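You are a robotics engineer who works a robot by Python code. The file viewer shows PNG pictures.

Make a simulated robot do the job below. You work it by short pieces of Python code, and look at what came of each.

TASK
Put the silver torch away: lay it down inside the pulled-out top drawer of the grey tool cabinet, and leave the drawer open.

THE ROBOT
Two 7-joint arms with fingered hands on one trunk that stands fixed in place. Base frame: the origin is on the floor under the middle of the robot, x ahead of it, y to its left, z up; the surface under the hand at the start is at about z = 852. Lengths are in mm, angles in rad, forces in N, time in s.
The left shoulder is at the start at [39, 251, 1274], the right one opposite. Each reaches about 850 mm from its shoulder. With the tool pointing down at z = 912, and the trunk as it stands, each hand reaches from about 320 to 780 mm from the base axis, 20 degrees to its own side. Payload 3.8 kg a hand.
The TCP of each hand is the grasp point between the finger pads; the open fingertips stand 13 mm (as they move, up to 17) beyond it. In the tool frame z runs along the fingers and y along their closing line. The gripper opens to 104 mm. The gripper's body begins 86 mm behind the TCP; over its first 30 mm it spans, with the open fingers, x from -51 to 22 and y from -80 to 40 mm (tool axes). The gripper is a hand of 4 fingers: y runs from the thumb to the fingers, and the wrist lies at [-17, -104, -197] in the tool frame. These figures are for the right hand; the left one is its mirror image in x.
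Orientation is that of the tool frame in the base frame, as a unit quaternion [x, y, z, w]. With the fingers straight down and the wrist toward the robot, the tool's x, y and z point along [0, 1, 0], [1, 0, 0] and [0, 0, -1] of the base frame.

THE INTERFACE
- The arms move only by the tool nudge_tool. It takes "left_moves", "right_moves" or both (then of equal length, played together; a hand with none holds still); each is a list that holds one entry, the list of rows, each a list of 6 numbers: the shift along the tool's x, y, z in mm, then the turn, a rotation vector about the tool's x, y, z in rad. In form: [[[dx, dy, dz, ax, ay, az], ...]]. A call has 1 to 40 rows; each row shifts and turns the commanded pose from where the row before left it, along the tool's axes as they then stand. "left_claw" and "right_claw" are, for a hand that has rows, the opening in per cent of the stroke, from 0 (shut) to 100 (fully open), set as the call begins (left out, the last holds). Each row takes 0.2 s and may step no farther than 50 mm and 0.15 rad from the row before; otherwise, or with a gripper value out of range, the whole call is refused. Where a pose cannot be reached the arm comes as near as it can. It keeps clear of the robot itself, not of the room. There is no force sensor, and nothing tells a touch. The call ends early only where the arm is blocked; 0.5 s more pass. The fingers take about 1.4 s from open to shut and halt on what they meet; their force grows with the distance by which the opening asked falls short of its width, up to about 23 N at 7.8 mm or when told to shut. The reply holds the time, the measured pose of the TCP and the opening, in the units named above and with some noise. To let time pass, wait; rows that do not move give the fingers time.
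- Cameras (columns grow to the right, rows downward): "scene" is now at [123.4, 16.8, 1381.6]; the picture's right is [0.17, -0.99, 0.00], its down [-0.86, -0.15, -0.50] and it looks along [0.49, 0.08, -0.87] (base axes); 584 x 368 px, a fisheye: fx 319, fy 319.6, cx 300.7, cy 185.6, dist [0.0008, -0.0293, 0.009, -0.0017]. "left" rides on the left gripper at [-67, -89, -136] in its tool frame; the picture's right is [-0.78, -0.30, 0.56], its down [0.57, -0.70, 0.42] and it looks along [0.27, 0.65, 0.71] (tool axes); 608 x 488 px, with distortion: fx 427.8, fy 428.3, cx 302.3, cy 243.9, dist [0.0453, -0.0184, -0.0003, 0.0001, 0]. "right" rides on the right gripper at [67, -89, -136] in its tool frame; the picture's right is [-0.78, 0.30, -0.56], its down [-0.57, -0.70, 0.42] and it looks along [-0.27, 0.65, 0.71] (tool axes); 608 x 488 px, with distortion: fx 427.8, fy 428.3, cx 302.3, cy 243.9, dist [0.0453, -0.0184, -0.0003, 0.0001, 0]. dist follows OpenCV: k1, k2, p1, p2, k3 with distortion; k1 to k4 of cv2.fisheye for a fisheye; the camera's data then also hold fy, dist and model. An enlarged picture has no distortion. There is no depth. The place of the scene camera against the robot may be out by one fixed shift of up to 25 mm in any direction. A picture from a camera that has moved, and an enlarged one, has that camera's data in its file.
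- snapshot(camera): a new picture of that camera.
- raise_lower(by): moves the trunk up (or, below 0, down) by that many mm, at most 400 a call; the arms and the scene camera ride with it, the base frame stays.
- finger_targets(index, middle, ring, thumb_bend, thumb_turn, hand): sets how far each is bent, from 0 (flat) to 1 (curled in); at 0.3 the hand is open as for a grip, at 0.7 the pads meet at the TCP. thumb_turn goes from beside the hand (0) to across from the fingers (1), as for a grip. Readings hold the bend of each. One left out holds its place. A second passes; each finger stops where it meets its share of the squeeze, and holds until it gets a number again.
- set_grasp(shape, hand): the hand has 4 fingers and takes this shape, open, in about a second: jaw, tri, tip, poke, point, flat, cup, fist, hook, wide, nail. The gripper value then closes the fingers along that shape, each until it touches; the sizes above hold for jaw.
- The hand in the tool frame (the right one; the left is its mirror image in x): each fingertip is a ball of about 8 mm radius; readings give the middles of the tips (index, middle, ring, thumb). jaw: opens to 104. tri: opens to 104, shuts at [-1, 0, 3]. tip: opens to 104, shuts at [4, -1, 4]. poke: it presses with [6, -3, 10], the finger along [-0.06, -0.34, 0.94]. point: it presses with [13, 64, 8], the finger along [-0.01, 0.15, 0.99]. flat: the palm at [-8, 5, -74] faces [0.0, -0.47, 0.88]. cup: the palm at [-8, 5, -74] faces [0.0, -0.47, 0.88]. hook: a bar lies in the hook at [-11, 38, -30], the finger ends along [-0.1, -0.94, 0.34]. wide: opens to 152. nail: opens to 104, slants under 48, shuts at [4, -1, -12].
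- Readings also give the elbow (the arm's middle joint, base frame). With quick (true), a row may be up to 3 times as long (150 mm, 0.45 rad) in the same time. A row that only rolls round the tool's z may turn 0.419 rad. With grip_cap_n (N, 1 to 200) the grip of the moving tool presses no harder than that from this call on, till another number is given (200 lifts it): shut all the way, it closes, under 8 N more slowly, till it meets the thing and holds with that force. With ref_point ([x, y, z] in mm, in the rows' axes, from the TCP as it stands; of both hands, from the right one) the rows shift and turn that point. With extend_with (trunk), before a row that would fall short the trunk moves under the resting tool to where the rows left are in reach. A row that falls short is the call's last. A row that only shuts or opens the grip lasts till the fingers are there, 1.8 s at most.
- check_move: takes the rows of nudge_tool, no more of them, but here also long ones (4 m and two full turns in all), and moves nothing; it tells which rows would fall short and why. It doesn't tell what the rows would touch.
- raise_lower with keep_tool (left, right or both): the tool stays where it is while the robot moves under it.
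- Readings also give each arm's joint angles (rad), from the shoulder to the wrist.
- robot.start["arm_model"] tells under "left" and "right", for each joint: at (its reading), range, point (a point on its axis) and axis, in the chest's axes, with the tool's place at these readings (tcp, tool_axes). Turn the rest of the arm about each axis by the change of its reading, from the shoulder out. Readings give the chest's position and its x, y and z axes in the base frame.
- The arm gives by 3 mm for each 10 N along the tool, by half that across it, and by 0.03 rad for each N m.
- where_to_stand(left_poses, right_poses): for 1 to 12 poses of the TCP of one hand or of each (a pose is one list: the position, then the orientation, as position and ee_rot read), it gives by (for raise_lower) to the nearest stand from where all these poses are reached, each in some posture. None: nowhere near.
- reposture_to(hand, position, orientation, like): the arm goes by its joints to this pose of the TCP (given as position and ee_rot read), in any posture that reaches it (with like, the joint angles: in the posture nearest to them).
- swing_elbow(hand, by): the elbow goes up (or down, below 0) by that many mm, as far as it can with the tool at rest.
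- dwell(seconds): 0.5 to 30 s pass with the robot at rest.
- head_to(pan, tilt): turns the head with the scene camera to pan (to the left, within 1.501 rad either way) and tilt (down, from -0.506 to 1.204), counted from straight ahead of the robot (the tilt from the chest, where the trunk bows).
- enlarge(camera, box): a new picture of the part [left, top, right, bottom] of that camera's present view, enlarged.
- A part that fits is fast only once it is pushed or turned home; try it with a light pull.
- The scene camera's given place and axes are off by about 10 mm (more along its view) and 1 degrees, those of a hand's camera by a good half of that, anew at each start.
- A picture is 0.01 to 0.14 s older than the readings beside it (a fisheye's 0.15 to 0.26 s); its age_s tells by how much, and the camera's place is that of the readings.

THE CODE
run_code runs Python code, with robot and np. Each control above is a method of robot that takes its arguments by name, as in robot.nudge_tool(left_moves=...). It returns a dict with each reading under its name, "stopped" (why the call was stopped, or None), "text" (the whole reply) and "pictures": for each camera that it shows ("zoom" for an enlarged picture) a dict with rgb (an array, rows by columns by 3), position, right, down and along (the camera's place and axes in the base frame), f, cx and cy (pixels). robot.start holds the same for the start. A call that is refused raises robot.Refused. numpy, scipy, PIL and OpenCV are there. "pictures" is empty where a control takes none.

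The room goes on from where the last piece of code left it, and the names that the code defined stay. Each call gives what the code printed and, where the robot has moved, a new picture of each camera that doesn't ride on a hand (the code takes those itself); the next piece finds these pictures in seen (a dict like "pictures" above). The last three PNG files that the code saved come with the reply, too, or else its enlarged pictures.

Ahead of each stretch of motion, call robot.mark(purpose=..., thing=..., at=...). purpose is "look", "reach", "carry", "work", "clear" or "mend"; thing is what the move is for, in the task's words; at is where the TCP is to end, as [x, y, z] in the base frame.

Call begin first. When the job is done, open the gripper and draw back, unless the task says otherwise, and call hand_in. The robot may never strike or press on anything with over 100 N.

Request:
begin()

```text
The code runs in /workdir/runs/start0.
time_s: 0.0
left_position: [415.7, 432.0, 1262.6]
left_ee_rot: [0.707, 0.707, -0.001, 0.0]
left_width: 103.4
left_shape: jaw
left_bend: [0.3, 0.3, 0.3, 0.3, 0.98]
left_fingertips: [[-12.8, 58.8, 3.4], [11.0, 59.9, 4.0], [34.9, 59.6, 0.0], [0.0, -59.6, 1.1]]
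left_joint angles: [1.016, 1.262, -0.155, 2.019, 1.375, -1.85, 0.492]
left_elbow: [139.6, 555.4, 1238.3]
right_position: [432.0, 25.3, 1264.6]
right_ee_rot: [0.707, 0.707, -0.001, 0.0]
right_width: 103.6
right_shape: jaw
right_bend: [0.3, 0.3, 0.3, 0.3, 0.98]
right_fingertips: [[12.6, 58.4, 3.4], [-11.0, 59.9, 3.8], [-35.4, 58.7, 0.4], [0.2, -59.3, 1.2]]
right_joint angles: [1.983, 0.192, -1.337, 1.822, -1.805, 1.805, -1.573]
right_elbow: [336.2, -282.7, 1396.4]
trunk travel left (down, up): [-425.0, 331.0]
chest position: [22.4, 2.3, 1274.1]
chest axes: [[0.9986, -0.0001, -0.0531], [0.0, 1.0, -0.0014], [0.0531, 0.0014, 0.9986]]
head pan, tilt: [0.173, 1.049]
at 0 s; pictures: scene
```

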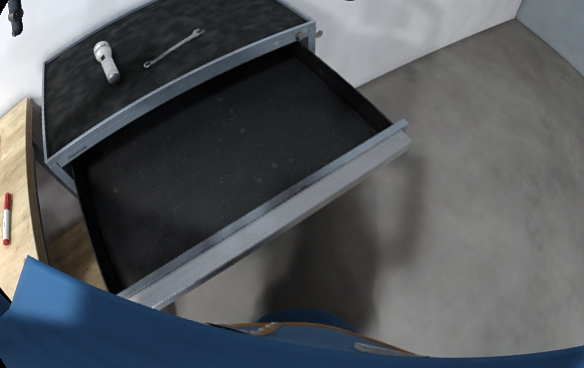

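```python
import numpy as np, json
from PIL import Image
print(robot.start.keys())
print(robot.start['arm_model'])
print(robot.start['text'])
sc=robot.start['pictures']['scene']
print({k:v for k,v in sc.items() if k!='rgb'})
L=robot.snapshot(camera='left'); R=robot.snapshot(camera='right')
for n,p in (('left',L),('right',R)):
    q=p['pictures'][n]; print({k:v for k,v in q.items() if k!='rgb'})
    Image.fromarray(q['rgb']).save(n+'.png')
Image.fromarray(sc['rgb']).resize((584*2,368*2),Image.LANCZOS).save('sc.png')
```

```text
dict_keys(['stopped', 'text', 'time_s', 'left_position', 'left_ee_rot', 'left_width', 'left_shape', 'left_bend', 'left_fingertips', 'left_joint angles', 'left_elbow', 'right_position', 'right_ee_rot', 'right_width', 'right_shape', 'right_bend', 'right_fingertips', 'right_joint angles', 'right_elbow', 'trunk travel left (down, up)', 'chest position', 'chest axes', 'head pan, tilt', 'pictures', 'arm_model'])
{'left': {'at': [1.01491, 1.26257, -0.15586, 2.01865, 1.37462, -1.85057, 0.49288], 'range': [[-1.15192, 2.96706], [-0.40143, 2.56563], [-2.56563, 2.56563], [0.03491, 2.51327], [-2.86234, 2.86234], [-2.00713, 2.00713], [-3.00197, 3.00197]], 'point': [[16.4, 179.8, 1.0], [16.4, 248.8, 1.1], [41.4, 341.0, -14.2], [118.7, 554.7, -27.3], [178.5, 536.0, 50.3], [273.5, 443.7, 203.3], [309.0, 443.8, 161.2]], 'axis': [[0.0001, -1.0, -0.0014], [0.5253, -0.0012, 0.8509], [-0.258, -0.9531, 0.158], [0.7195, -0.2987, -0.627], [-0.4695, 0.4561, -0.756], [-0.3616, -0.8805, -0.3066], [-0.6445, -0.0015, 0.7646]], 'slides': [False, False, False, False, False, False, False], 'tcp': [388.5, 427.3, 12.7], 'tool_axes': [[-0.0001, 1.0, 0.0019], [0.9985, 0.0, 0.0546], [0.0546, 0.0019, -0.9985]]}, 'right': {'at': [1.98357, 0.19251, -1.3371, 1.8223, -1.80432, 1.80502, -1.57202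], 'range': [[-1.15192, 2.96706], [-0.40143, 2.56563], [-2.56563, 2.56563], [0.03491, 2.51327], [-2.86234, 2.86234], [-2.00713, 2.00713], [-3.00197, 3.00197]], 'point': [[16.4, -183.5, 0.5], [16.5, -252.5, 0.4], [103.3, -271.0, 38.6], [308.3, -286.1, 136.5], [320.3, -192.0, 167.2], [290.2, 4.7, 203.8], [325.6, 4.9, 161.7]], 'axis': [[0.0001, -1.0, -0.0014], [0.4036, 0.0014, -0.9149], [0.898, -0.1918, 0.3959], [-0.4331, -0.2285, 0.8719], [-0.1492, 0.9722, 0.1807], [-0.7646, 0.0025, -0.6446], [0.6446, 0.0022, -0.7646]], 'slides': [False, False, False, False, False, False, False], 'tcp': [405.2, 22.1, 13.3], 'tool_axes': [[-0.0004, 1.0, 0.0025], [0.9985, 0.0003, 0.0546], [0.0546, 0.0026, -0.9985]]}}
time_s: 0.0
left_position: [415.7, 432.0, 1262.6]
left_ee_rot: [0.707, 0.707, -0.001, 0.0]
left_width: 103.4
left_shape: jaw
left_bend: [0.3, 0.3, 0.3, 0.3, 0.98]
left_fingertips: [[-12.8, 58.8, 3.4], [11.0, 59.9, 4.0], [34.9, 59.6, 0.0], [0.0, -59.6, 1.1]]
left_joint angles: [1.016, 1.262, -0.155, 2.019, 1.375, -1.85, 0.492]
left_elbow: [139.6, 555.4, 1238.3]
right_position: [432.0, 25.3, 1264.6]
right_ee_rot: [0.707, 0.707, -0.001, 0.0]
right_width: 103.6
right_shape: jaw
right_bend: [0.3, 0.3, 0.3, 0.3, 0.98]
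right_fingertips: [[12.6, 58.4, 3.4], [-11.0, 59.9, 3.8], [-35.4, 58.7, 0.4], [0.2, -59.3, 1.2]]
right_joint angles: [1.983, 0.192, -1.337, 1.822, -1.805, 1.805, -1.573]
right_elbow: [336.2, -282.7, 1396.4]
trunk travel left (down, up): [-425.0, 331.0]
chest position: [22.4, 2.3, 1274.1]
chest axes: [[0.9986, -0.0001, -0.0531], [0.0, 1.0, -0.0014], [0.0531, 0.0014, 0.9986]]
head pan, tilt: [0.173, 1.049]
{'position': array([ 123.4,   16.8, 1381.6]), 'right': array([ 0.1713, -0.9852,  0.001 ]), 'down': array([-0.8558, -0.1493, -0.4953]), 'along': array([ 0.4881,  0.084 , -0.8687]), 'f': 319.0, 'cx': 300.7, 'cy': 185.6, 'fy': 319.6, 'dist': array([ 0.0008, -0.0293,  0.009 , -0.0017]), 'model': 'fisheye', 'age_s': 0.209}
{'position': array([ 326.7,  365. , 1399.1]), 'right': array([-0.2964, -0.7763, -0.5564]), 'down': array([-0.7021,  0.572 , -0.4241]), 'along': array([ 0.6474,  0.2649, -0.7146]), 'f': 427.8, 'cx': 302.3, 'cy': 243.9, 'fy': 428.3, 'dist': array([ 0.0453, -0.0184, -0.0003,  0.0001,  0.    ]), 'model': 'radial', 'age_s': 0.023}
{'position': array([ 343.2,   92.2, 1402. ]), 'right': array([ 0.2963, -0.7756,  0.5573]), 'down': array([-0.7019, -0.5726, -0.4235]), 'along': array([ 0.6476, -0.2657, -0.7141]), 'f': 427.8, 'cx': 302.3, 'cy': 243.9, 'fy': 428.3, 'dist': array([ 0.0453, -0.0184, -0.0003,  0.0001,  0.    ]), 'model': 'radial', 'age_s': 0.039}
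at 0 s; pictures: left.png, right.png, sc.png
```

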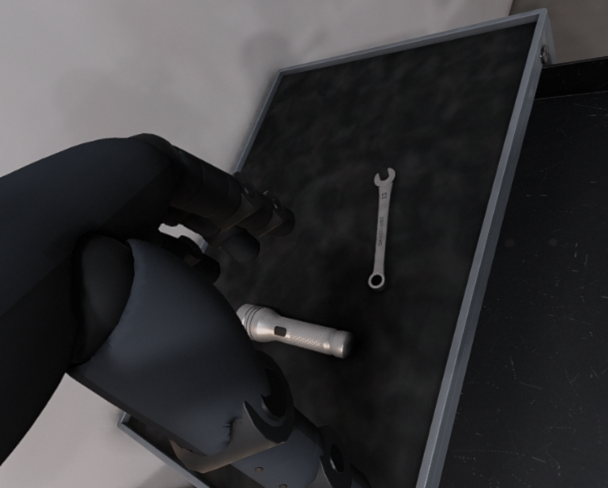

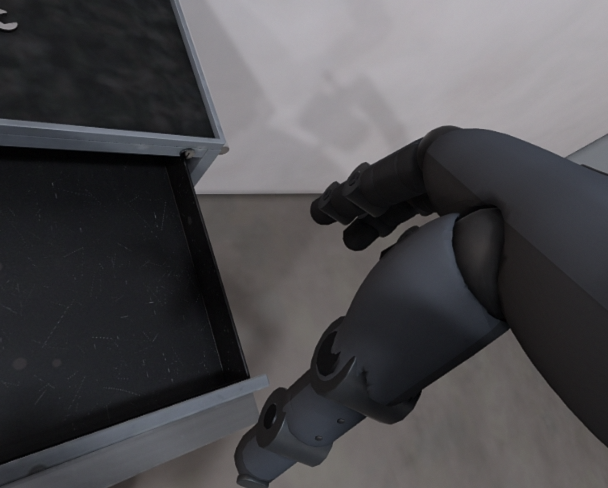

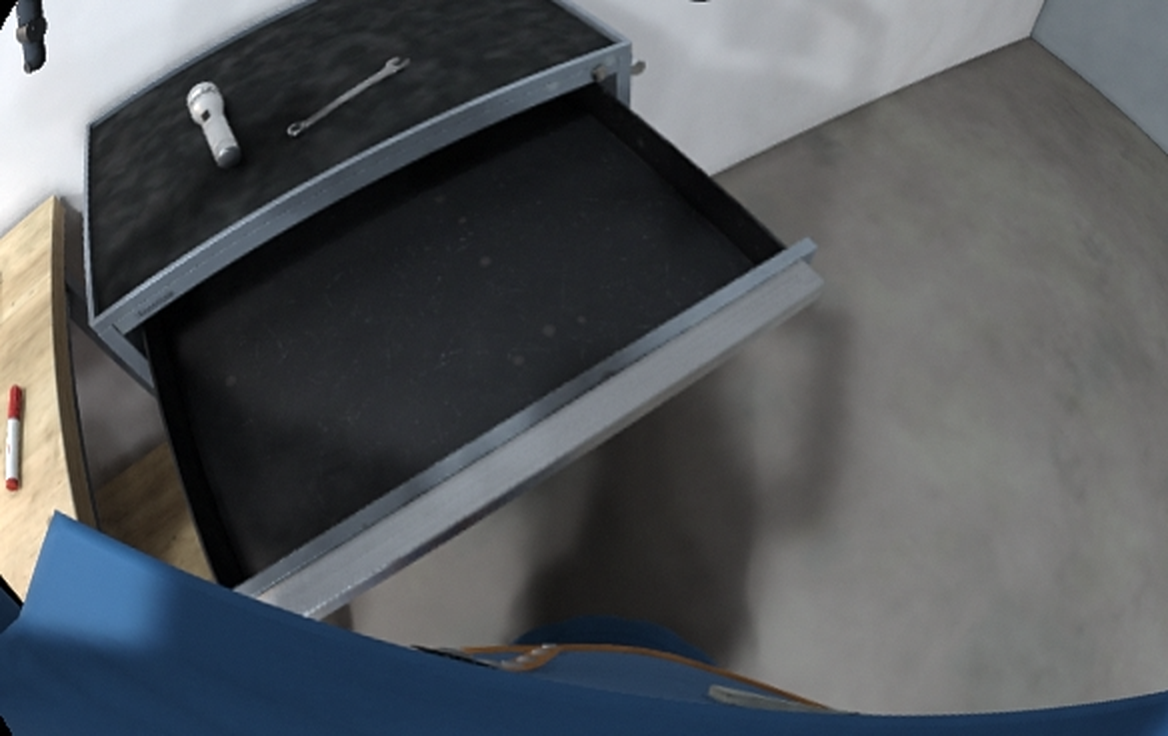

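```python
import cv2
from scipy.spatial.transform import Rotation as Rot
def ray(p,u,v):
    K=np.array([[p['f'],0,p['cx']],[0,p.get('fy',p['f']),p['cy']],[0,0,1.]])
    pt=np.array([[[u,v]]],float)
    m=p.get('model')
    if m=='fisheye': n=cv2.fisheye.undistortPoints(pt,K,np.array(p['dist'],float))[0,0]
    elif m=='radial': n=cv2.undistortPoints(pt,K,np.array(p['dist'],float))[0,0]
    else: n=np.array([(u-p['cx'])/K[0,0],(v-p['cy'])/K[1,1]])
    d=n[0]*np.array(p['right'])+n[1]*np.array(p['down'])+np.array(p['along'])
    return np.array(p['position'],float),d/np.linalg.norm(d)
def proj(p,X):
    X=np.atleast_2d(np.array(X,float))-p['position']
    c=np.stack([X@p['right'],X@p['down'],X@p['along']],1)
    K=np.array([[p['f'],0,p['cx']],[0,p.get('fy',p['f']),p['cy']],[0,0,1.]])
    m=p.get('model')
    if m=='fisheye': return cv2.fisheye.projectPoints(c[None],np.zeros(3),np.zeros(3),K,np.array(p['dist'],float))[0].reshape(-1,2)
    return cv2.projectPoints(c,np.zeros(3),np.zeros(3),K,np.array(p['dist'],float) if m=='radial' else np.zeros(5))[0].reshape(-1,2)
def tri(*rs):
    A=np.zeros((3,3));b=np.zeros(3)
    for o,d in rs:
        M=np.eye(3)-np.outer(d,d);A+=M;b+=M@o
    X=np.linalg.solve(A,b)
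    return X.round(1),[round(float(np.linalg.norm(np.cross(X-o,d))),1) for o,d in rs]
def onz(r,z):
    o,d=r; return (o+d*(z-o[2])/d[2]).round(1)
l0=L['pictures']['left']; r0=R['pictures']['right']
z1=robot.enlarge(camera='scene',box=[70,10,220,110])['pictures']['zoom']
z2=robot.enlarge(camera='left',box=[220,150,440,380])['pictures']['zoom']
for z in (z1,z2): print({k:v for k,v in z.items() if k!='rgb'},z['rgb'].shape)
Image.fromarray(z1['rgb']).save('z1.png');Image.fromarray(z2['rgb']).save('z2.png')
```

```text
{'position': array([ 123.4,   16.8, 1381.6]), 'right': array([ 0.1713, -0.9852,  0.001 ]), 'down': array([-0.8558, -0.1493, -0.4953]), 'along': array([ 0.4881,  0.084 , -0.8687]), 'f': 740.6, 'cx': 779.0, 'cy': 679.1, 'age_s': 0.209} (584, 584, 3)
{'position': array([ 326.7,  365. , 1399.1]), 'right': array([-0.2964, -0.7763, -0.5564]), 'down': array([-0.7021,  0.572 , -0.4241]), 'along': array([ 0.6474,  0.2649, -0.7146]), 'f': 909.0, 'cx': 245.5, 'cy': 198.8, 'age_s': 0.023} (486, 608, 3)
at 0 s; pictures: z1.png, z2.png
```

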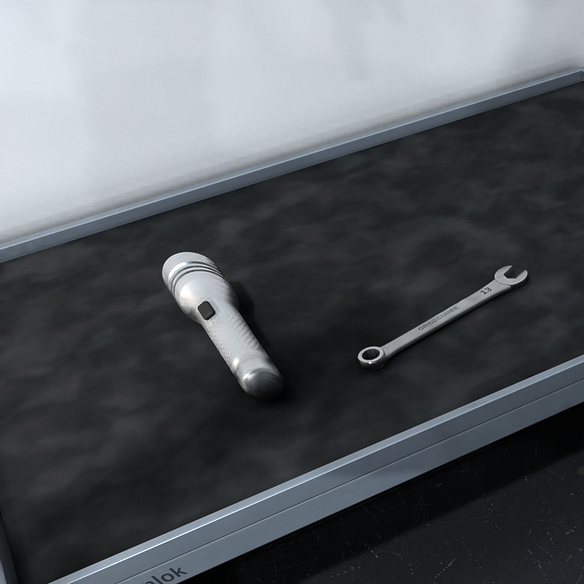

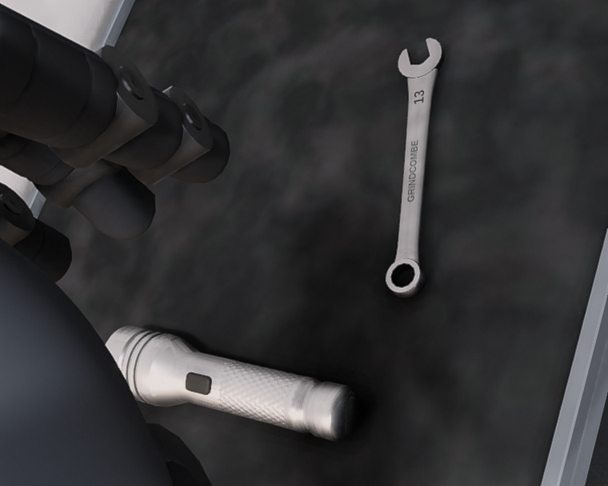

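```python
print('ring',tri(ray(z1,371,354),ray(z2,403,274)))
print('jaw',tri(ray(z1,511,274),ray(z2,419,60)))
print('switch',tri(ray(z1,206,310),ray(z2,198,383)))
print('tail',tri(ray(z1,264,383),ray(z2,343,412)))
print('cab FR top corner',tri(ray(sc,315,22),ray(l0,547,9),ray(r0,224,141)), tri(ray(l0,547,9),ray(r0,224,141)))
print('jaw tip', tri(ray(l0,391,169),ray(r0,17,23)))
print('lock', tri(ray(sc,300.5,36),ray(l0,546,55),ray(r0,190,153)))
print('drawer front right corner', tri(ray(sc,404,120),ray(r0,265,375)))
for n,im in (('l',l0),('r',r0)):
    Image.fromarray(im['rgb']).resize((608*2,488*2),Image.LANCZOS).save(n+'2.png')
```

```text
ring (array([603.1, 453.2, 971. ]), [4.1, 4.1])
jaw (array([734.3, 379. , 966.2]), [6.5, 6.5])
switch (array([599.6, 582.1, 999.5]), [3.2, 3.2])
tail (array([547.2, 515.7, 978. ]), [3.4, 3.4])
cab FR top corner (array([802.5, 101. , 966.9]), [4.8, 8.0, 3.2]) (array([807.3,  99.9, 959.3]), [5.3, 5.3])
jaw tip (array([759.7, 367.9, 947. ]), [6.6, 6.6])
lock (array([769. , 130.1, 940.2]), [7.0, 11.1, 5.0])
drawer front right corner (array([ 565.6, -113.3,  919. ]), [3.3, 3.3])
at 0 s; pictures: l2.png, r2.png
```

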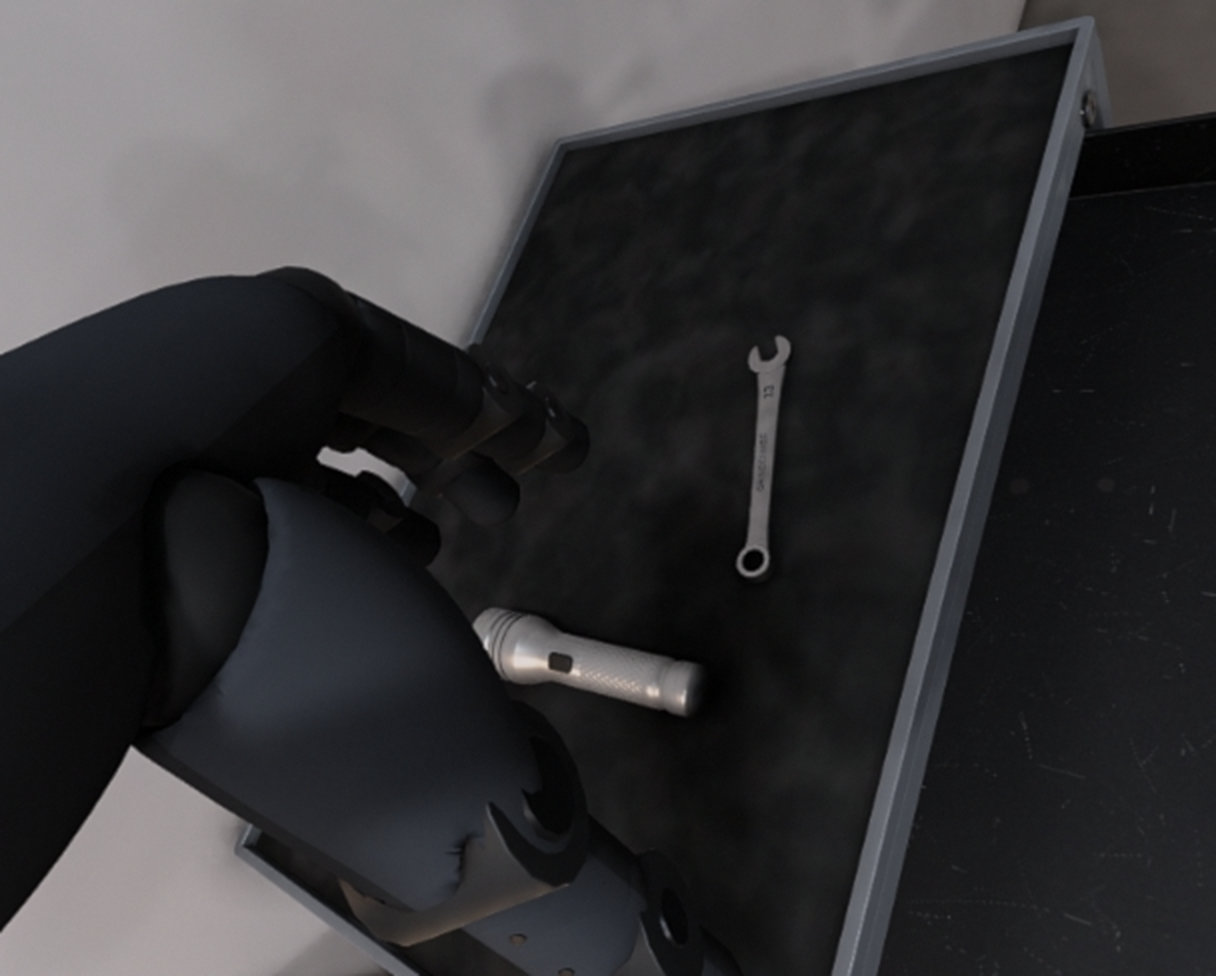

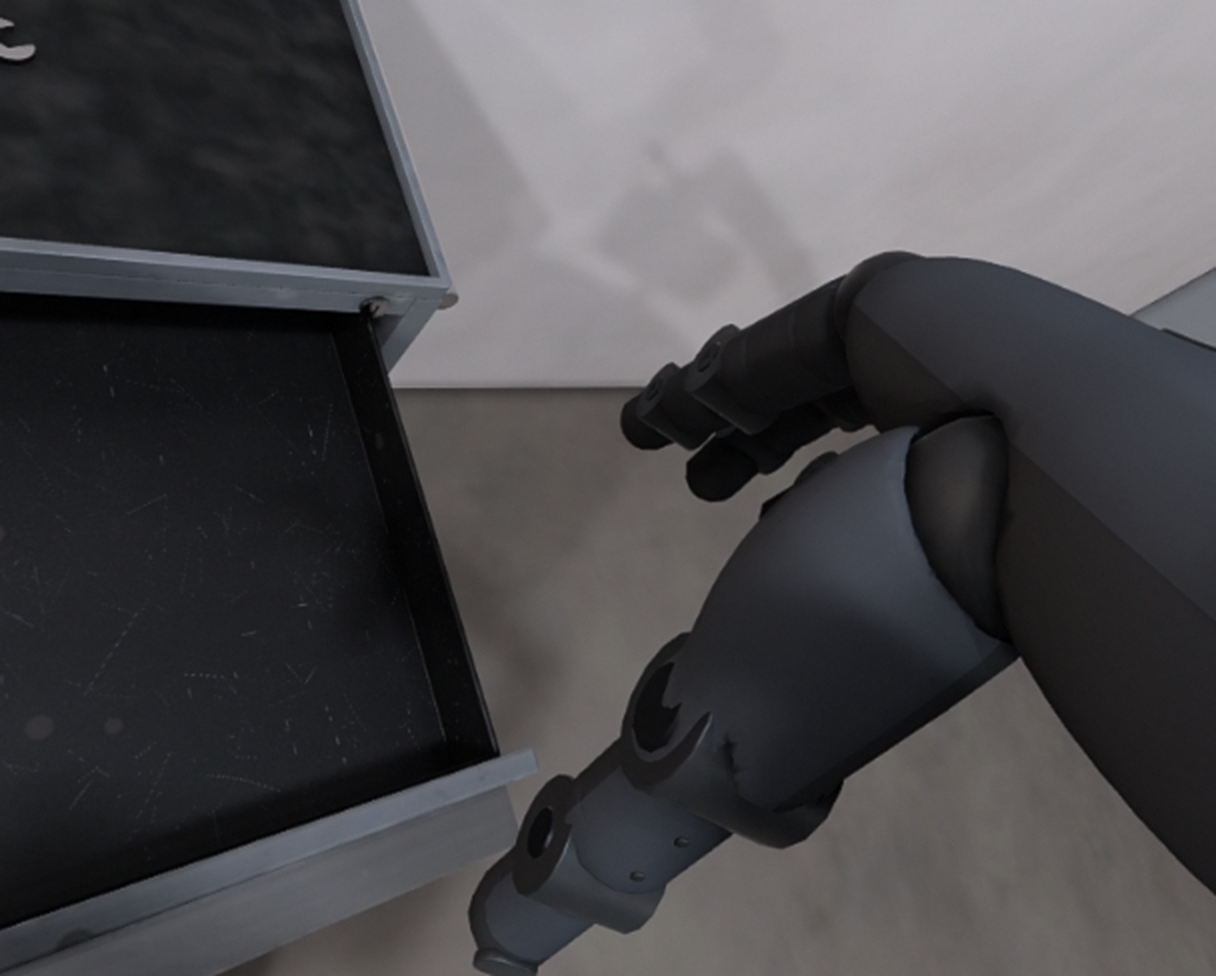

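```python
def zoom(cam,box,name,gain=1.0,gamma=1.0):
    z=robot.enlarge(camera=cam,box=box)['pictures']['zoom']
    im=np.clip(255*((z['rgb']/255.)*gain)**gamma,0,255).astype(np.uint8)
    Image.fromarray(im).save(name+'.png'); print(name,z['rgb'].shape,z['f'],z['cx'],z['cy'])
    return z
z3=zoom('scene',[190,70,330,210],'z3',1.5,0.7)
z4=zoom('left',[440,150,608,400],'z4',1.5,0.7)
z5=zoom('right',[0,130,280,420],'z5',1.5,0.7)
```

```text
z3 (584, 584, 3) 1226.2 465.5 485.4
z4 (486, 608, 3) 840.2 9.9 182.9
z5 (486, 608, 3) 722.4 514.1 191.3
at 0 s; pictures: z3.png, z4.png, z5.png
```

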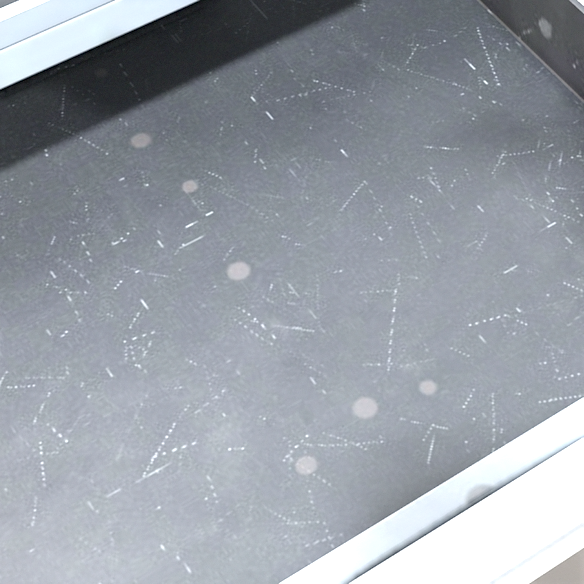

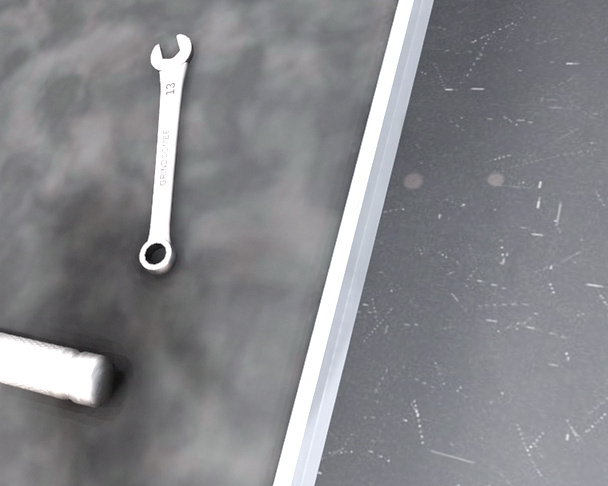

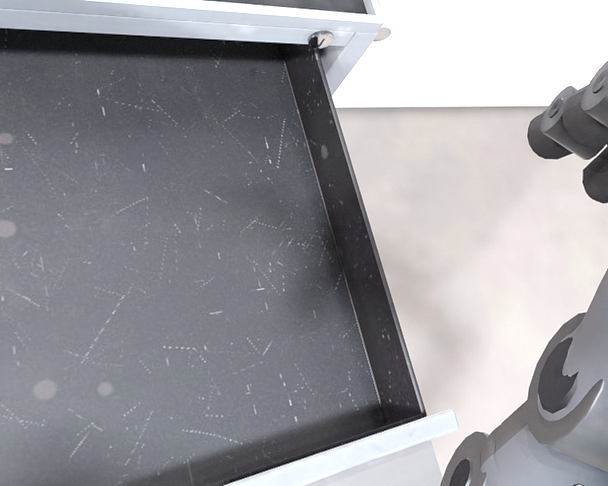

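```python
from scipy.optimize import least_squares
# observation: (camera name, picture, u, v)
obs={
 'ring':[('s',z1,371,354),('l',z2,403,274)],
 'jaw':[('s',z1,511,274),('l',z2,419,60)],
 'switch':[('s',z1,206,310),('l',z2,198,383)],
 'FR':[('s',sc,315.5,21.5),('l',l0,546,8.5),('r',r0,224.5,141)],
 'spA':[('s',z3,141,140),('l',z4,413,181)],
 'spB':[('s',z3,190,186.5),('l',z4,496,180),('r',z5,5,138.5)],
 'spC':[('s',z3,238.5,270.5),('r',z5,6,229)],
 'spD':[('s',z3,365,407.5),('r',z5,45,390)],
 'spE':[('s',z3,428,387.5),('r',z5,105.5,388.5)],
 'spW':[('s',z3,545,28),('r',z5,324.5,152)],
 'd1':[('s',z3,269,116),('r',z5,104,112)],
 'dfr':[('s',sc,404,119.5),('r',r0,265,375)],
 'jawtip':[('s',z1,526,270),('l',z2,433,39),('r',r0,16.5,22.5)],
}
def ba(obs,flat=(),verbose=True):
    names=list(obs); cams=sorted({o[0] for v in obs.values() for o in v})
    X0=np.array([tri(*[ray(p,u,v) for c,p,u,v in obs[n]])[0] for n in names])
    nc=len(cams)
    def cray(x,c,p,u,v):
        i=cams.index(c); t=x[6*i:6*i+3]; w=x[6*i+3:6*i+6]
        o,d=ray(p,u,v)
        B=np.stack([p['right'],p['down'],p['along']],1)
        return o+B@t, B@Rot.from_rotvec(w).apply(B.T@d)
    def res(x):
        r=[]
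        for i,c in enumerate(cams):
            st,sw=(14,0.013) if c=='s' else (4,0.008)
            r+=list(x[6*i:6*i+3]/st)+list(x[6*i+3:6*i+6]/sw)
        P=x[6*nc:].reshape(-1,3)
        for n,X in zip(names,P):
            for c,p,u,v in obs[n]:
                o,d=cray(x,c,p,u,v); e=(X-o)/np.linalg.norm(X-o)
                r+=list(np.cross(e,d)*p['f']/1.0)
        for g in flat:
            zs=np.array([P[names.index(n),2] for n in g]); r+=list((zs-zs.mean())/0.7)
        return np.array(r)
    s=least_squares(res,np.r_[np.zeros(6*nc),X0.ravel()],loss='soft_l1',x_scale='jac')
    P=dict(zip(names,s.x[6*nc:].reshape(-1,3)))
    cov=np.linalg.inv(s.jac.T@s.jac); sd=np.sqrt(np.diag(cov))[6*nc:].reshape(-1,3)
    if verbose:
        print('cost',s.cost)
        for i,c in enumerate(cams): print(c,s.x[6*i:6*i+3].round(1),np.degrees(s.x[6*i+3:6*i+6]).round(2))
        for n,q in zip(names,sd): print(n,P[n].round(1),q.round(1))
    return P,(lambda c,p,u,v:cray(s.x,c,p,u,v))
P,cr=ba(obs,flat=[['spA','spB','spC','spD','spE','d1'],['ring','jaw','jawtip']])
```

```text
cost 4.318190625323909
l [-0.9 -1.9  1.5] [ 0.22 -0.25 -0.12]
r [-0.1  1.9 -2. ] [-0.14 -0.22 -0.31]
s [-3.4  3.7 11.1] [-0.26  0.2   0.19]
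ring [618.8 460.6 949.4] [10.1  8.5 14.4]
jaw [750.  383.  949.1] [14.   7.  14.5]
switch [620.2 599.2 973.4] [11.1 13.3 14.9]
FR [812.6  99.9 955.7] [16.6  6.  15.1]
spA [627.8 302.1 830.1] [10.6  5.6 17.8]
spB [596.7 262.9 830.2] [ 9.7  5.1 17.8]
spC [540.7 218.6 830.2] [ 8.2  4.7 17.8]
spD [463.  129.9 830.2] [ 6.3  5.1 17.8]
spE [481.2  99.7 830.1] [ 6.7  5.6 17.8]
spW [729.3  72.8 861.1] [14.1  6.5 17.6]
d1 [659.8 230.7 830.3] [11.5  4.9 17.8]
dfr [ 563.6 -113.9  910.3] [ 9.4 11.1 16.6]
jawtip [757.3 368.6 949.5] [14.1  6.7 14.5]
at 0 s; pictures: none, as the robot has not moved
```

```python
zm=P['ring'][2]-4
S=lambda u,v,z,p=sc: onz(cr('s',p,u,v),z)
print('cab FL',S(45.5,161.5,956),'BL',S(44,62,956),'FR',S(315.5,21.5,956))
print('cab BR',onz(cr('l',l0,279,69.5),956),'BL',onz(cr('l',l0,118,425),956))
print('drawer front top inner: R',S(391,125,910),'L',S(118,294,910))
print('left wall', S(72,168,905),S(110,292,905))
print('torch tail',S(265,384,zm+15,z1),onz(cr('l',z2,343,412),zm+15),'head',S(186,268,zm+21,z1))
print('neck',S(217,316,zm+18,z1),onz(cr('l',z2,195,378),zm+18))
def pose(h,rd): return np.array(rd[h+'_position'],float),Rot.from_quat(rd[h+'_ee_rot'])
def Rdown(yaw): # yaw of tool y about world z
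    y=np.array([np.cos(yaw),np.sin(yaw),0]); z=np.array([0,0,-1.]); return Rot.from_matrix(np.stack([np.cross(y,z),y,z],1))
Rg=Rdown(np.radians(-38))
print(robot.where_to_stand(left_poses=[[600,575,1100,*Rg.as_quat()],[600,575,960,*Rg.as_quat()],[470,300,1050,*Rg.as_quat()],[470,300,845,*Rg.as_quat()]])['text'])
```

```text
cab FL [323.3 587.4 956. ] BL [653.4 912.  956. ] FR [808.9  99.  956. ]
cab BR [1159.5  432.4  956. ] BL [658.  932.8 956. ]
drawer front top inner: R [543.7 -87.6 910. ] L [136.1 317.8 910. ]
left wall [344.4 551.5 905. ] [134.6 337.9 905. ]
torch tail [555.7 518.6 960.4] [558.9 524.7 960.4] head [682.2 660.3 966.4]
neck [626.8 599.9 963.4] [631.4 605.7 963.4]
by: None
at 0 s; pictures: scene
```

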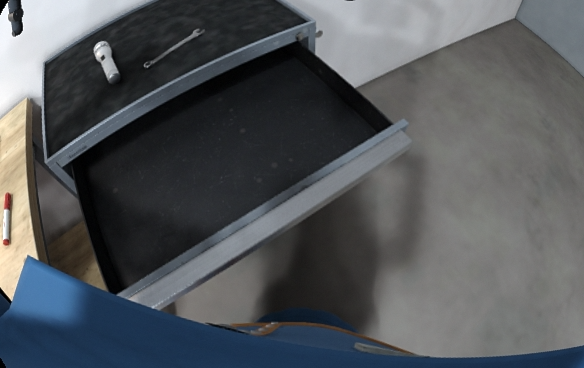

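```python
for p in ([600,575,1100],[600,575,960],[470,300,1050],[470,300,845]):
    print(p,robot.where_to_stand(left_poses=[[*p,*Rg.as_quat()]])['text'])
def rows_for(p0,R0,wps):
    rows=[]
    for p,Rr in wps:
        p=np.array(p,float)
        rows.append([*map(float,R0.inv().apply(p-p0)),*map(float,(R0.inv()*Rr).as_rotvec())]); p0,R0=p,Rr
    return rows
p0,R0=pose('left',robot.start)
c=robot.check_move(left_moves=[rows_for(p0,R0,[([600,575,1100],Rg),([600,575,960],Rg),([600,575,1050],Rg),([470,300,1050],Rg),([470,300,845],Rg)])])
print(c['text'])
```

```text
[600, 575, 1100] by: None
[600, 575, 960] by: None
[470, 300, 1050] by: 0.0
[470, 300, 845] by: 0.0
left hand would fall short: row 1, 2, 3 (row 1: the arm is stretched; short by 8.0 mm and 0.017 rad; another posture of the arm reaches the last pose; with extend_with the robot looks for a place from which the rows are in reach)
left fingertips at the last pose, as now bent (base frame): [[507.0, 252.0, 844.0], [522.0, 270.0, 843.0], [537.0, 289.0, 847.0], [421.0, 335.0, 846.0]]
at 0 s; pictures: scene
```

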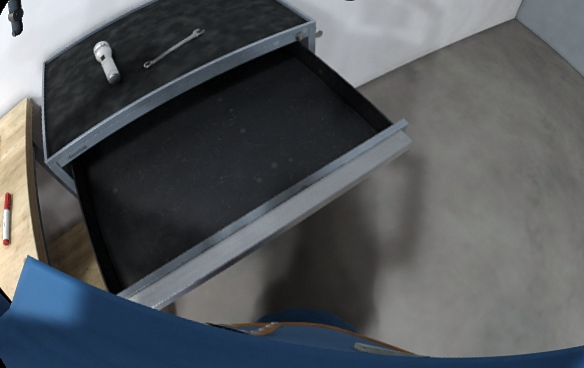

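```python
am=robot.start['arm_model']['left']
Cp=np.array(robot.start['chest position']); Ca=np.array(robot.start['chest axes']).T
def fk(q,Cp=Cp,Ca=Ca):
    Rr=np.eye(3); t=np.zeros(3); pts=[]
    for i in range(7):
        a=np.array(am['axis'][i]); a/=np.linalg.norm(a); pt=np.array(am['point'][i])
        pts.append(Cp+Ca@(Rr@pt+t))
        Ri=Rot.from_rotvec(a*(q[i]-am['at'][i])).as_matrix()
        t=t+Rr@(pt-Ri@pt); Rr=Rr@Ri
    return Cp+Ca@(Rr@np.array(am['tcp'])+t), Rot.from_matrix(Ca@Rr@np.array(am['tool_axes']).T), np.array(pts)
print(fk(am['at'])[0], fk(am['at'])[2].round())
rg=np.array(am['range'])
def ik(p,Rr,q0):
    def f(q):
        a,b,_=fk(q); return np.r_[a-p,(b*Rr.inv()).as_rotvec()*300,(q-q0)*0.5]
    s=least_squares(f,np.clip(q0,rg[:,0]+.02,rg[:,1]-.02),bounds=(rg[:,0]+.01,rg[:,1]-.01))
    return s.x,np.linalg.norm(s.fun[:6])
def Rlean(yaw,lean,roll=0):  # lean>0: fingers point toward +x of the tool (away along the torch)
    return Rdown(np.radians(yaw))*Rot.from_rotvec([0,np.radians(lean),0])*Rot.from_rotvec([np.radians(roll),0,0])
for lean in (0,5,10,15,20):
  for p in ([595,565,1060],[595,565,965]):
    Rr=Rlean(-41,lean); q,e=ik(np.array(p,float),Rr,np.array(am['at']))
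    c=robot.check_move(left_moves=[rows_for(p0,R0,[(p,Rr)])])
    print(lean,p,q.round(2),round(e,1),c['text'].split('\n')[0][:170])
```

```text
[ 411.03047  429.57893 1265.55465] [[  39.  182. 1274.]
 [  39.  251. 1274.]
 [  63.  343. 1257.]
 [ 139.  557. 1240.]
 [ 203.  538. 1314.]
 [ 306.  446. 1462.]
 [ 340.  446. 1418.]]
0 [595, 565, 1060] [ 1.48  0.72 -0.47  0.19  1.19 -1.47 -1.35] 4.4 every row is in reach
0 [595, 565, 965] [ 1.29  0.71 -0.48  0.19  1.33 -1.32 -1.44] 12.3 left hand would fall short: row 1 (row 1: the arm is stretched; short by 13.0 mm and 0.017 rad; the last pose is in reach with the trunk moved by -50.0 mm; with extend_wi
5 [595, 565, 1060] [ 1.26  0.81 -0.4   0.57  1.24 -1.46 -1.21] 0.0 every row is in reach
5 [595, 565, 965] [ 1.2   0.73 -0.37  0.33  1.24 -1.3  -1.42] 0.0 every row is in reach
10 [595, 565, 1060] [ 1.13  0.87 -0.38  0.8   1.26 -1.41 -1.13] 0.0 every row is in reach
10 [595, 565, 965] [ 1.    0.81 -0.35  0.67  1.29 -1.25 -1.28] 0.0 every row is in reach
15 [595, 565, 1060] [ 1.02  0.92 -0.36  0.96  1.27 -1.34 -1.09] 0.0 every row is in reach
15 [595, 565, 965] [ 0.88  0.85 -0.34  0.86  1.29 -1.17 -1.22] 0.0 every row is in reach
20 [595, 565, 1060] [ 0.94  0.96 -0.35  1.09  1.26 -1.26 -1.05] 0.0 every row is in reach
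20 [595, 565, 965] [ 0.79  0.89 -0.33  0.99  1.28 -1.08 -1.17] 0.0 every row is in reach
at 0 s; pictures: scene
```

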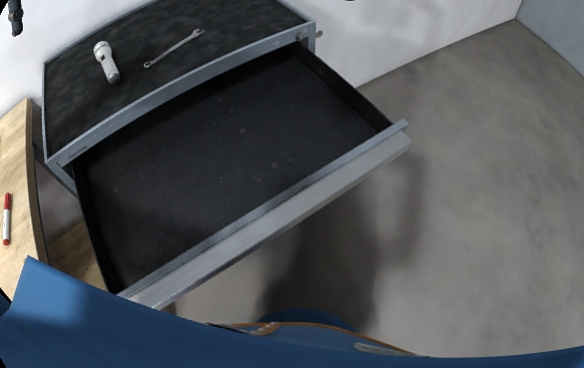

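```python
from scipy.spatial.transform import Slerp
def ease(t): return t*t*(3-2*t)
def line(pa,Ra,pb,Rb,n):
    sl=Slerp([0,1],Rot.concatenate([Ra,Rb])); pa=np.array(pa,float); pb=np.array(pb,float)
    return [(pa+(pb-pa)*ease(i/n),sl(ease(i/n))) for i in range(1,n+1)]
def show(rd,h='left'):
    print('stopped',rd['stopped'],'t',rd['time_s'])
    for k in ('position','ee_rot','width','bend','fingertips','joint angles','elbow'): print(' ',k,rd[h+'_'+k])
    print('  chest',rd['chest position'])
Rg=Rlean(-41,9)
pre=np.array([582,551,1070.])
rows=rows_for(p0,R0,line(p0,R0,pre,Rg,11))
print(np.abs(rows).max(0))
print(robot.check_move(left_moves=[rows])['text'])
robot.mark(purpose='reach',thing='silver torch',at=[595,565,972])
rd=robot.nudge_tool(left_moves=[rows],left_claw=72)
show(rd)
l1=robot.snapshot(camera='left')['pictures']['left']
Image.fromarray(l1['rgb']).resize((1216,976),Image.LANCZOS).save('l1.png')
```

```text
[2.06657414e+01 1.77450959e+01 2.78366556e+01 7.75770480e-03
 2.06936829e-02 9.71006134e-02]
every row is in reach
left fingertips at the last pose, as now bent (base frame): [[617.0, 502.0, 1068.0], [633.0, 518.0, 1070.0], [648.0, 536.0, 1078.0], [535.0, 589.0, 1072.0]]
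stopped None t 3.4
  position [579.4, 547.7, 1071.5]
  ee_rot [0.906, 0.416, 0.07, -0.033]
  width 73.1
  bend [0.41, 0.41, 0.41, 0.43, 0.99]
  fingertips [[-10.1, 45.0, 3.0], [11.7, 45.4, 4.7], [34.1, 45.8, -0.9], [-0.6, -45.9, 3.2]]
  joint angles [1.031, 0.948, -0.375, 1.011, 1.332, -1.428, -0.984]
  elbow [216.0, 506.5, 1185.6]
  chest [22.8, 2.5, 1274.6]
at 3 s; pictures: scene, l1.png
```

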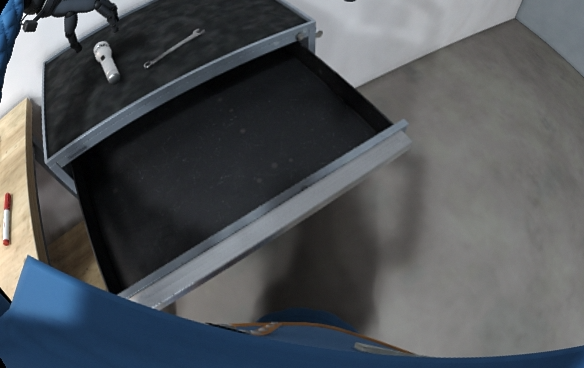

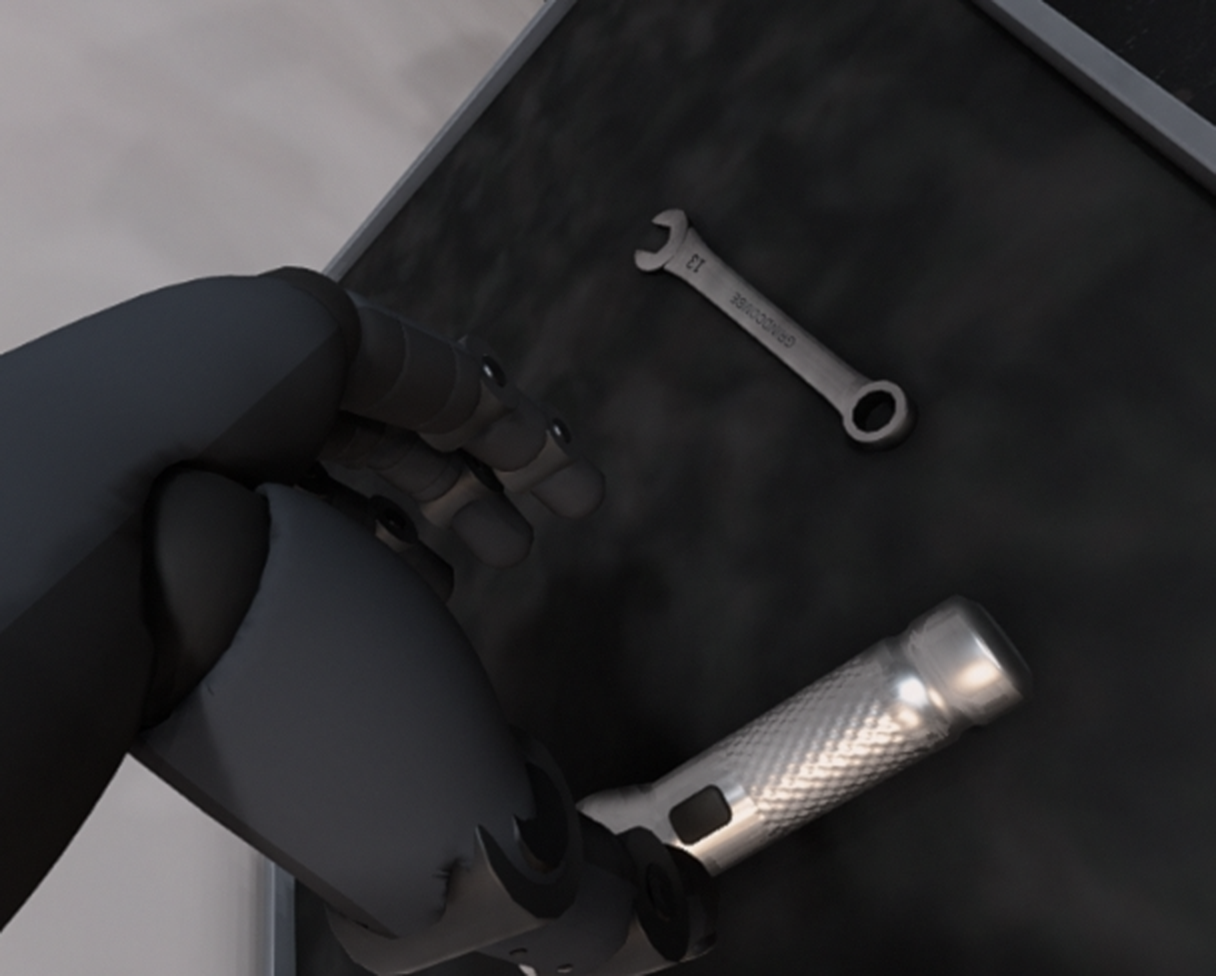

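```python
z6=zoom('left',[280,80,480,240],'z6',1.3,0.8)
z7=zoom('left',[270,270,540,470],'z7',1.2,0.7)
z8=zoom('scene',[50,0,160,100],'z8',1.0,0.8)
print({k:v for k,v in l1.items() if k!='rgb'})
```

```text
z6 (486, 608, 3) 1309.0 68.1 497.8
z7 (486, 608, 3) 973.7 73.4 -40.6
z8 (584, 584, 3) 766.7 956.1 758.2
{'position': array([ 455.7,  541.2, 1197.1]), 'right': array([-0.668 , -0.3238, -0.67  ]), 'down': array([-0.1203,  0.9356, -0.3322]), 'along': array([ 0.7344, -0.1414, -0.6639]), 'f': 427.8, 'cx': 302.3, 'cy': 243.9, 'fy': 428.3, 'dist': array([ 0.0453, -0.0184, -0.0003,  0.0001,  0.    ]), 'model': 'radial', 'age_s': 0.042}
at 3 s; pictures: z6.png, z7.png, z8.png
```

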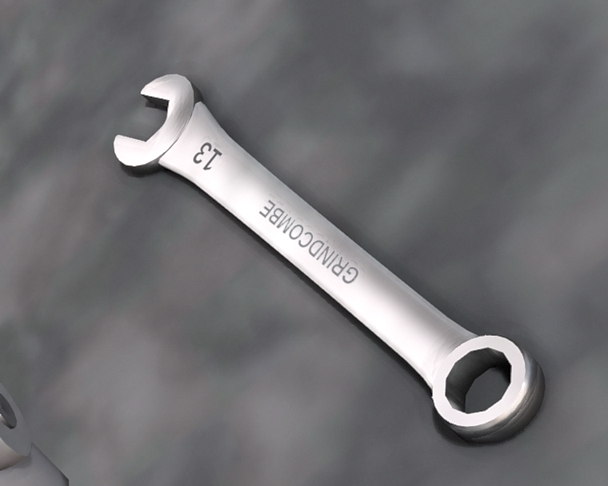

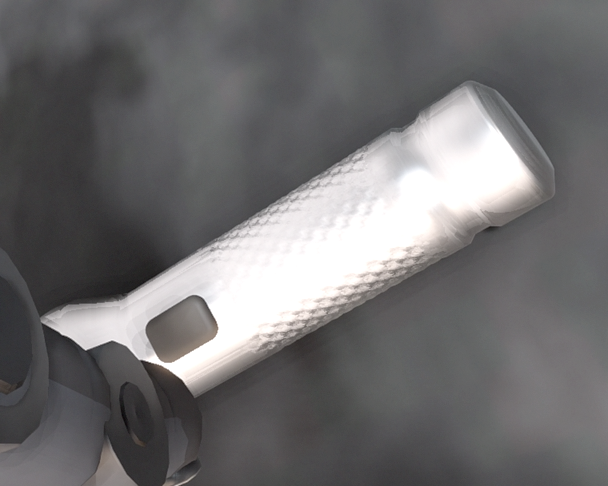

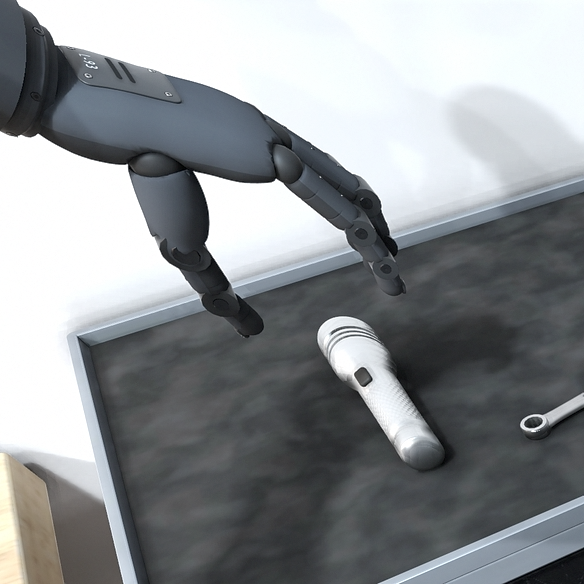

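```python
obs['ring']=[('s',z1,371,354),('l',z2,403,274),('l',z6,479,380.5),('s',z8,534,423)]
obs['switch']=[('s',z1,206,310),('l',z2,198,383),('l',z7,181,328),('s',z8,363,376)]
obs['n13']=[('s',z1,486,291),('l',z2,419,96.5),('l',z6,208,156)]
obs['txt']=[('l',z2,412.5,171),('l',z6,308,241),('s',z1,437,321)]
obs['tipA']=[('l',z2,426,39.5),('l',z6,141,94)]
obs['tipB']=[('l',z2,406,50),('l',z6,117,136)]
obs.pop('jaw',None)
print(tri(ray(z2,403,274),ray(z6,479,380.5)),tri(ray(z2,198,383),ray(z7,181,328)),tri(ray(z2,419,96.5),ray(z6,208,156)))
P,cr=ba(obs,flat=[['spA','spB','spC','spD','spE','d1'],['tipA','tipB','jawtip']])
p1,R1=pose('left',rd)
tips=p1+R1.apply(np.array(rd['left_fingertips']))
print(tips.round(1)); print('left cam',proj(l1,tips)*2); print('scene zoom',proj(z8,tips))
```

```text
(array([597.7, 454.5, 973.1]), [0.1, 0.1]) (array([ 593.3,  580.8, 1004. ]), [0.1, 0.1]) (array([698.6, 394.1, 970. ]), [0.1, 0.1])
cost 9.214098298732209
l [-0.5  0.1  2. ] [ 0.17  0.29 -0.31]
r [-1.5  1.7 -5.9] [-0.1  -0.76 -0.39]
s [-6.3 -3.7 10.2] [-0.51 -0.3   0.15]
ring [599.7 452.2 970.3] [2.  2.4 5. ]
switch [597.3 580.3 997.7] [3.1 2.3 6.5]
FR [790.4 106.8 971.4] [5.3 4.  6. ]
spA [610.3 301.  853.6] [2.5 3.4 5.4]
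spB [580.6 263.3 853.5] [2.4 3.5 5.4]
spC [526.8 220.3 853.6] [2.5 3.5 5.5]
spD [452.4 134.6 853.6] [2.7 3.8 5.5]
spE [469.9 105.5 853.4] [2.8 4.  5.5]
spW [709.1  80.7 881.6] [5.3 4.2 6.9]
d1 [640.9 232.3 853.7] [3.  3.6 5.5]
dfr [ 551.1 -100.2  928.3] [5.3 5.8 8.3]
jawtip [733.7 364.9 968.1] [2.6 2.8 4.9]
n13 [701.1 391.5 967.4] [2.1 2.6 4.8]
txt [656.7 418.4 968.5] [2.  2.5 4.9]
tipA [736.4 368.7 967.7] [2.2 2.8 4.8]
tipB [739.7 382.3 968. ] [2.2 2.7 4.9]
[[ 607.3  511.2 1066.9]
 [ 621.8  527.4 1068.6]
 [ 636.   543.3 1077.6]
 [ 544.5  577.5 1068.3]]
left cam [[586.25991949 474.67880928]
 [521.06521953 528.03607332]
 [438.19590593 568.8593456 ]
 [694.65630594 880.02844768]]
scene zoom [[393.33877667 296.7122591 ]
 [381.76690301 280.93260347]
 [364.10260564 255.28605888]
 [253.87505401 336.65044221]]
at 3 s; pictures: none, as the robot has not moved
```

```python
edges=[('l',z7,[(215,240),(365,147),(150,281),(265,359),(440,260),(200,396)]),
       ('l',z2,[(225,360),(300,376),(215,408),(290,429)]),
       ('s',z8,[(368,408),(390,439),(397,382),(419,414)])]
def fit(rayf,use):
    def f(x):
        c=np.array([575+x[0]*0.75,550-x[0]*0.66,x[1]]); d=np.array([np.cos(x[2]),np.sin(x[2]),x[3]]); d/=np.linalg.norm(d); r=[]
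        for cam,p,pts in use:
            for u,v in pts:
                o,e=rayf(cam,p,u,v); n=np.cross(d,e); n/=np.linalg.norm(n); r.append(abs((o-c)@n)-x[4])
        return np.r_[r,(x[3]-0.04)*30]
    s=least_squares(f,[0,980,0.87,0.04,14]); x=s.x
    c=np.array([575+x[0]*0.75,550-x[0]*0.66,x[1]]); d=np.array([np.cos(x[2]),np.sin(x[2]),x[3]]); d/=np.linalg.norm(d)
    print(c.round(1),np.degrees(x[2]).round(1),x[3].round(3),'r',x[4].round(1),s.fun.round(1)); return c,d
fit(lambda c,p,u,v:ray(p,u,v),edges[:2])
c0,d0=fit(cr,edges)
def along(cam,p,u,v):
    o,e=cr(cam,p,u,v); t=np.linalg.lstsq(np.stack([d0,-e],1),o-c0,rcond=None)[0]; return t[0].round(1)
print('tail',along('l',z7,520,135),along('l',z2,343,412),'switch',(P['switch']-c0)@d0,'neck',along('l',z7,160,345),'head end',along('s',z8,340,333))
print('switch offset',P['switch']-c0-d0*((P['switch']-c0)@d0))
S=lambda u,v,z,p=sc: onz(cr('s',p,u,v),z)
print('cab FL',S(45.5,161.5,972),'FR',S(315.5,21.5,972))
print('drawer front top inner: R',S(391,125,928),'L',S(118,294,928))
```

```text
[572.9 551.8 987.1] 47.5 0.043 r 14.1 [ 0.2 -0.2  0.2  0.1 -0.   0.2 -0.4  0.2 -0.3  0.1  0.1]
[575.6 549.5 980.6] 48.0 0.054 r 14.3 [ 0.3 -0.2  0.4  0.2  0.3  0.2 -0.3 -0.1 -0.6  0.2  0.5 -0.7 -0.1 -0.
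  0.4]
tail -48.6 -47.3 switch 38.247138542128184 neck 53.7 head end 128.4
switch offset [-3.80902332  2.34175243 15.03909714]
cab FL [319.4 582.2 972. ] FR [787.2 105.8 972. ]
drawer front top inner: R [532.1 -75.1 928. ] L [137.3 316.9 928. ]
at 3 s; pictures: none, as the robot has not moved
```

```python
Rg=Rlean(-42,9)
g=np.array([587.0,564.0,983.5])
rows=rows_for(p1,R1,line(p1,R1,g,Rg,7))
print(robot.check_move(left_moves=[rows])['text'])
robot.mark(purpose='reach',thing='silver torch',at=g.tolist())
rd=robot.nudge_tool(left_moves=[rows],left_claw=60)
show(rd)
l2=robot.snapshot(camera='left')['pictures']['left']
Image.fromarray((255*(l2['rgb']/255.)**0.7).astype(np.uint8)).resize((1216,976),Image.LANCZOS).save('l2.png')
z9=zoom('scene',[65,20,150,100],'z9',1.0,0.8)
```

```text
every row is in reach
left fingertips at the last pose, as now bent (base frame): [[614.0, 528.0, 979.0], [629.0, 544.0, 982.0], [645.0, 559.0, 990.0], [554.0, 597.0, 981.0]]
stopped None t 5.3
  position [587.7, 565.9, 984.9]
  ee_rot [0.912, 0.403, 0.072, -0.032]
  width 62.5
  bend [0.46, 0.46, 0.46, 0.47, 0.99]
  fingertips [[-9.7, 39.2, 4.2], [10.3, 38.6, 3.4], [32.3, 39.0, -0.3], [0.2, -39.5, 3.2]]
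  joint angles [0.99, 0.857, -0.368, 0.754, 1.333, -1.302, -1.237]
  elbow [230.7, 486.2, 1171.3]
  chest [22.9, 2.5, 1274.6]
z9 (584, 584, 3) 1078.5 1151.4 856.5
at 5 s; pictures: scene, l2.png, z9.png
```

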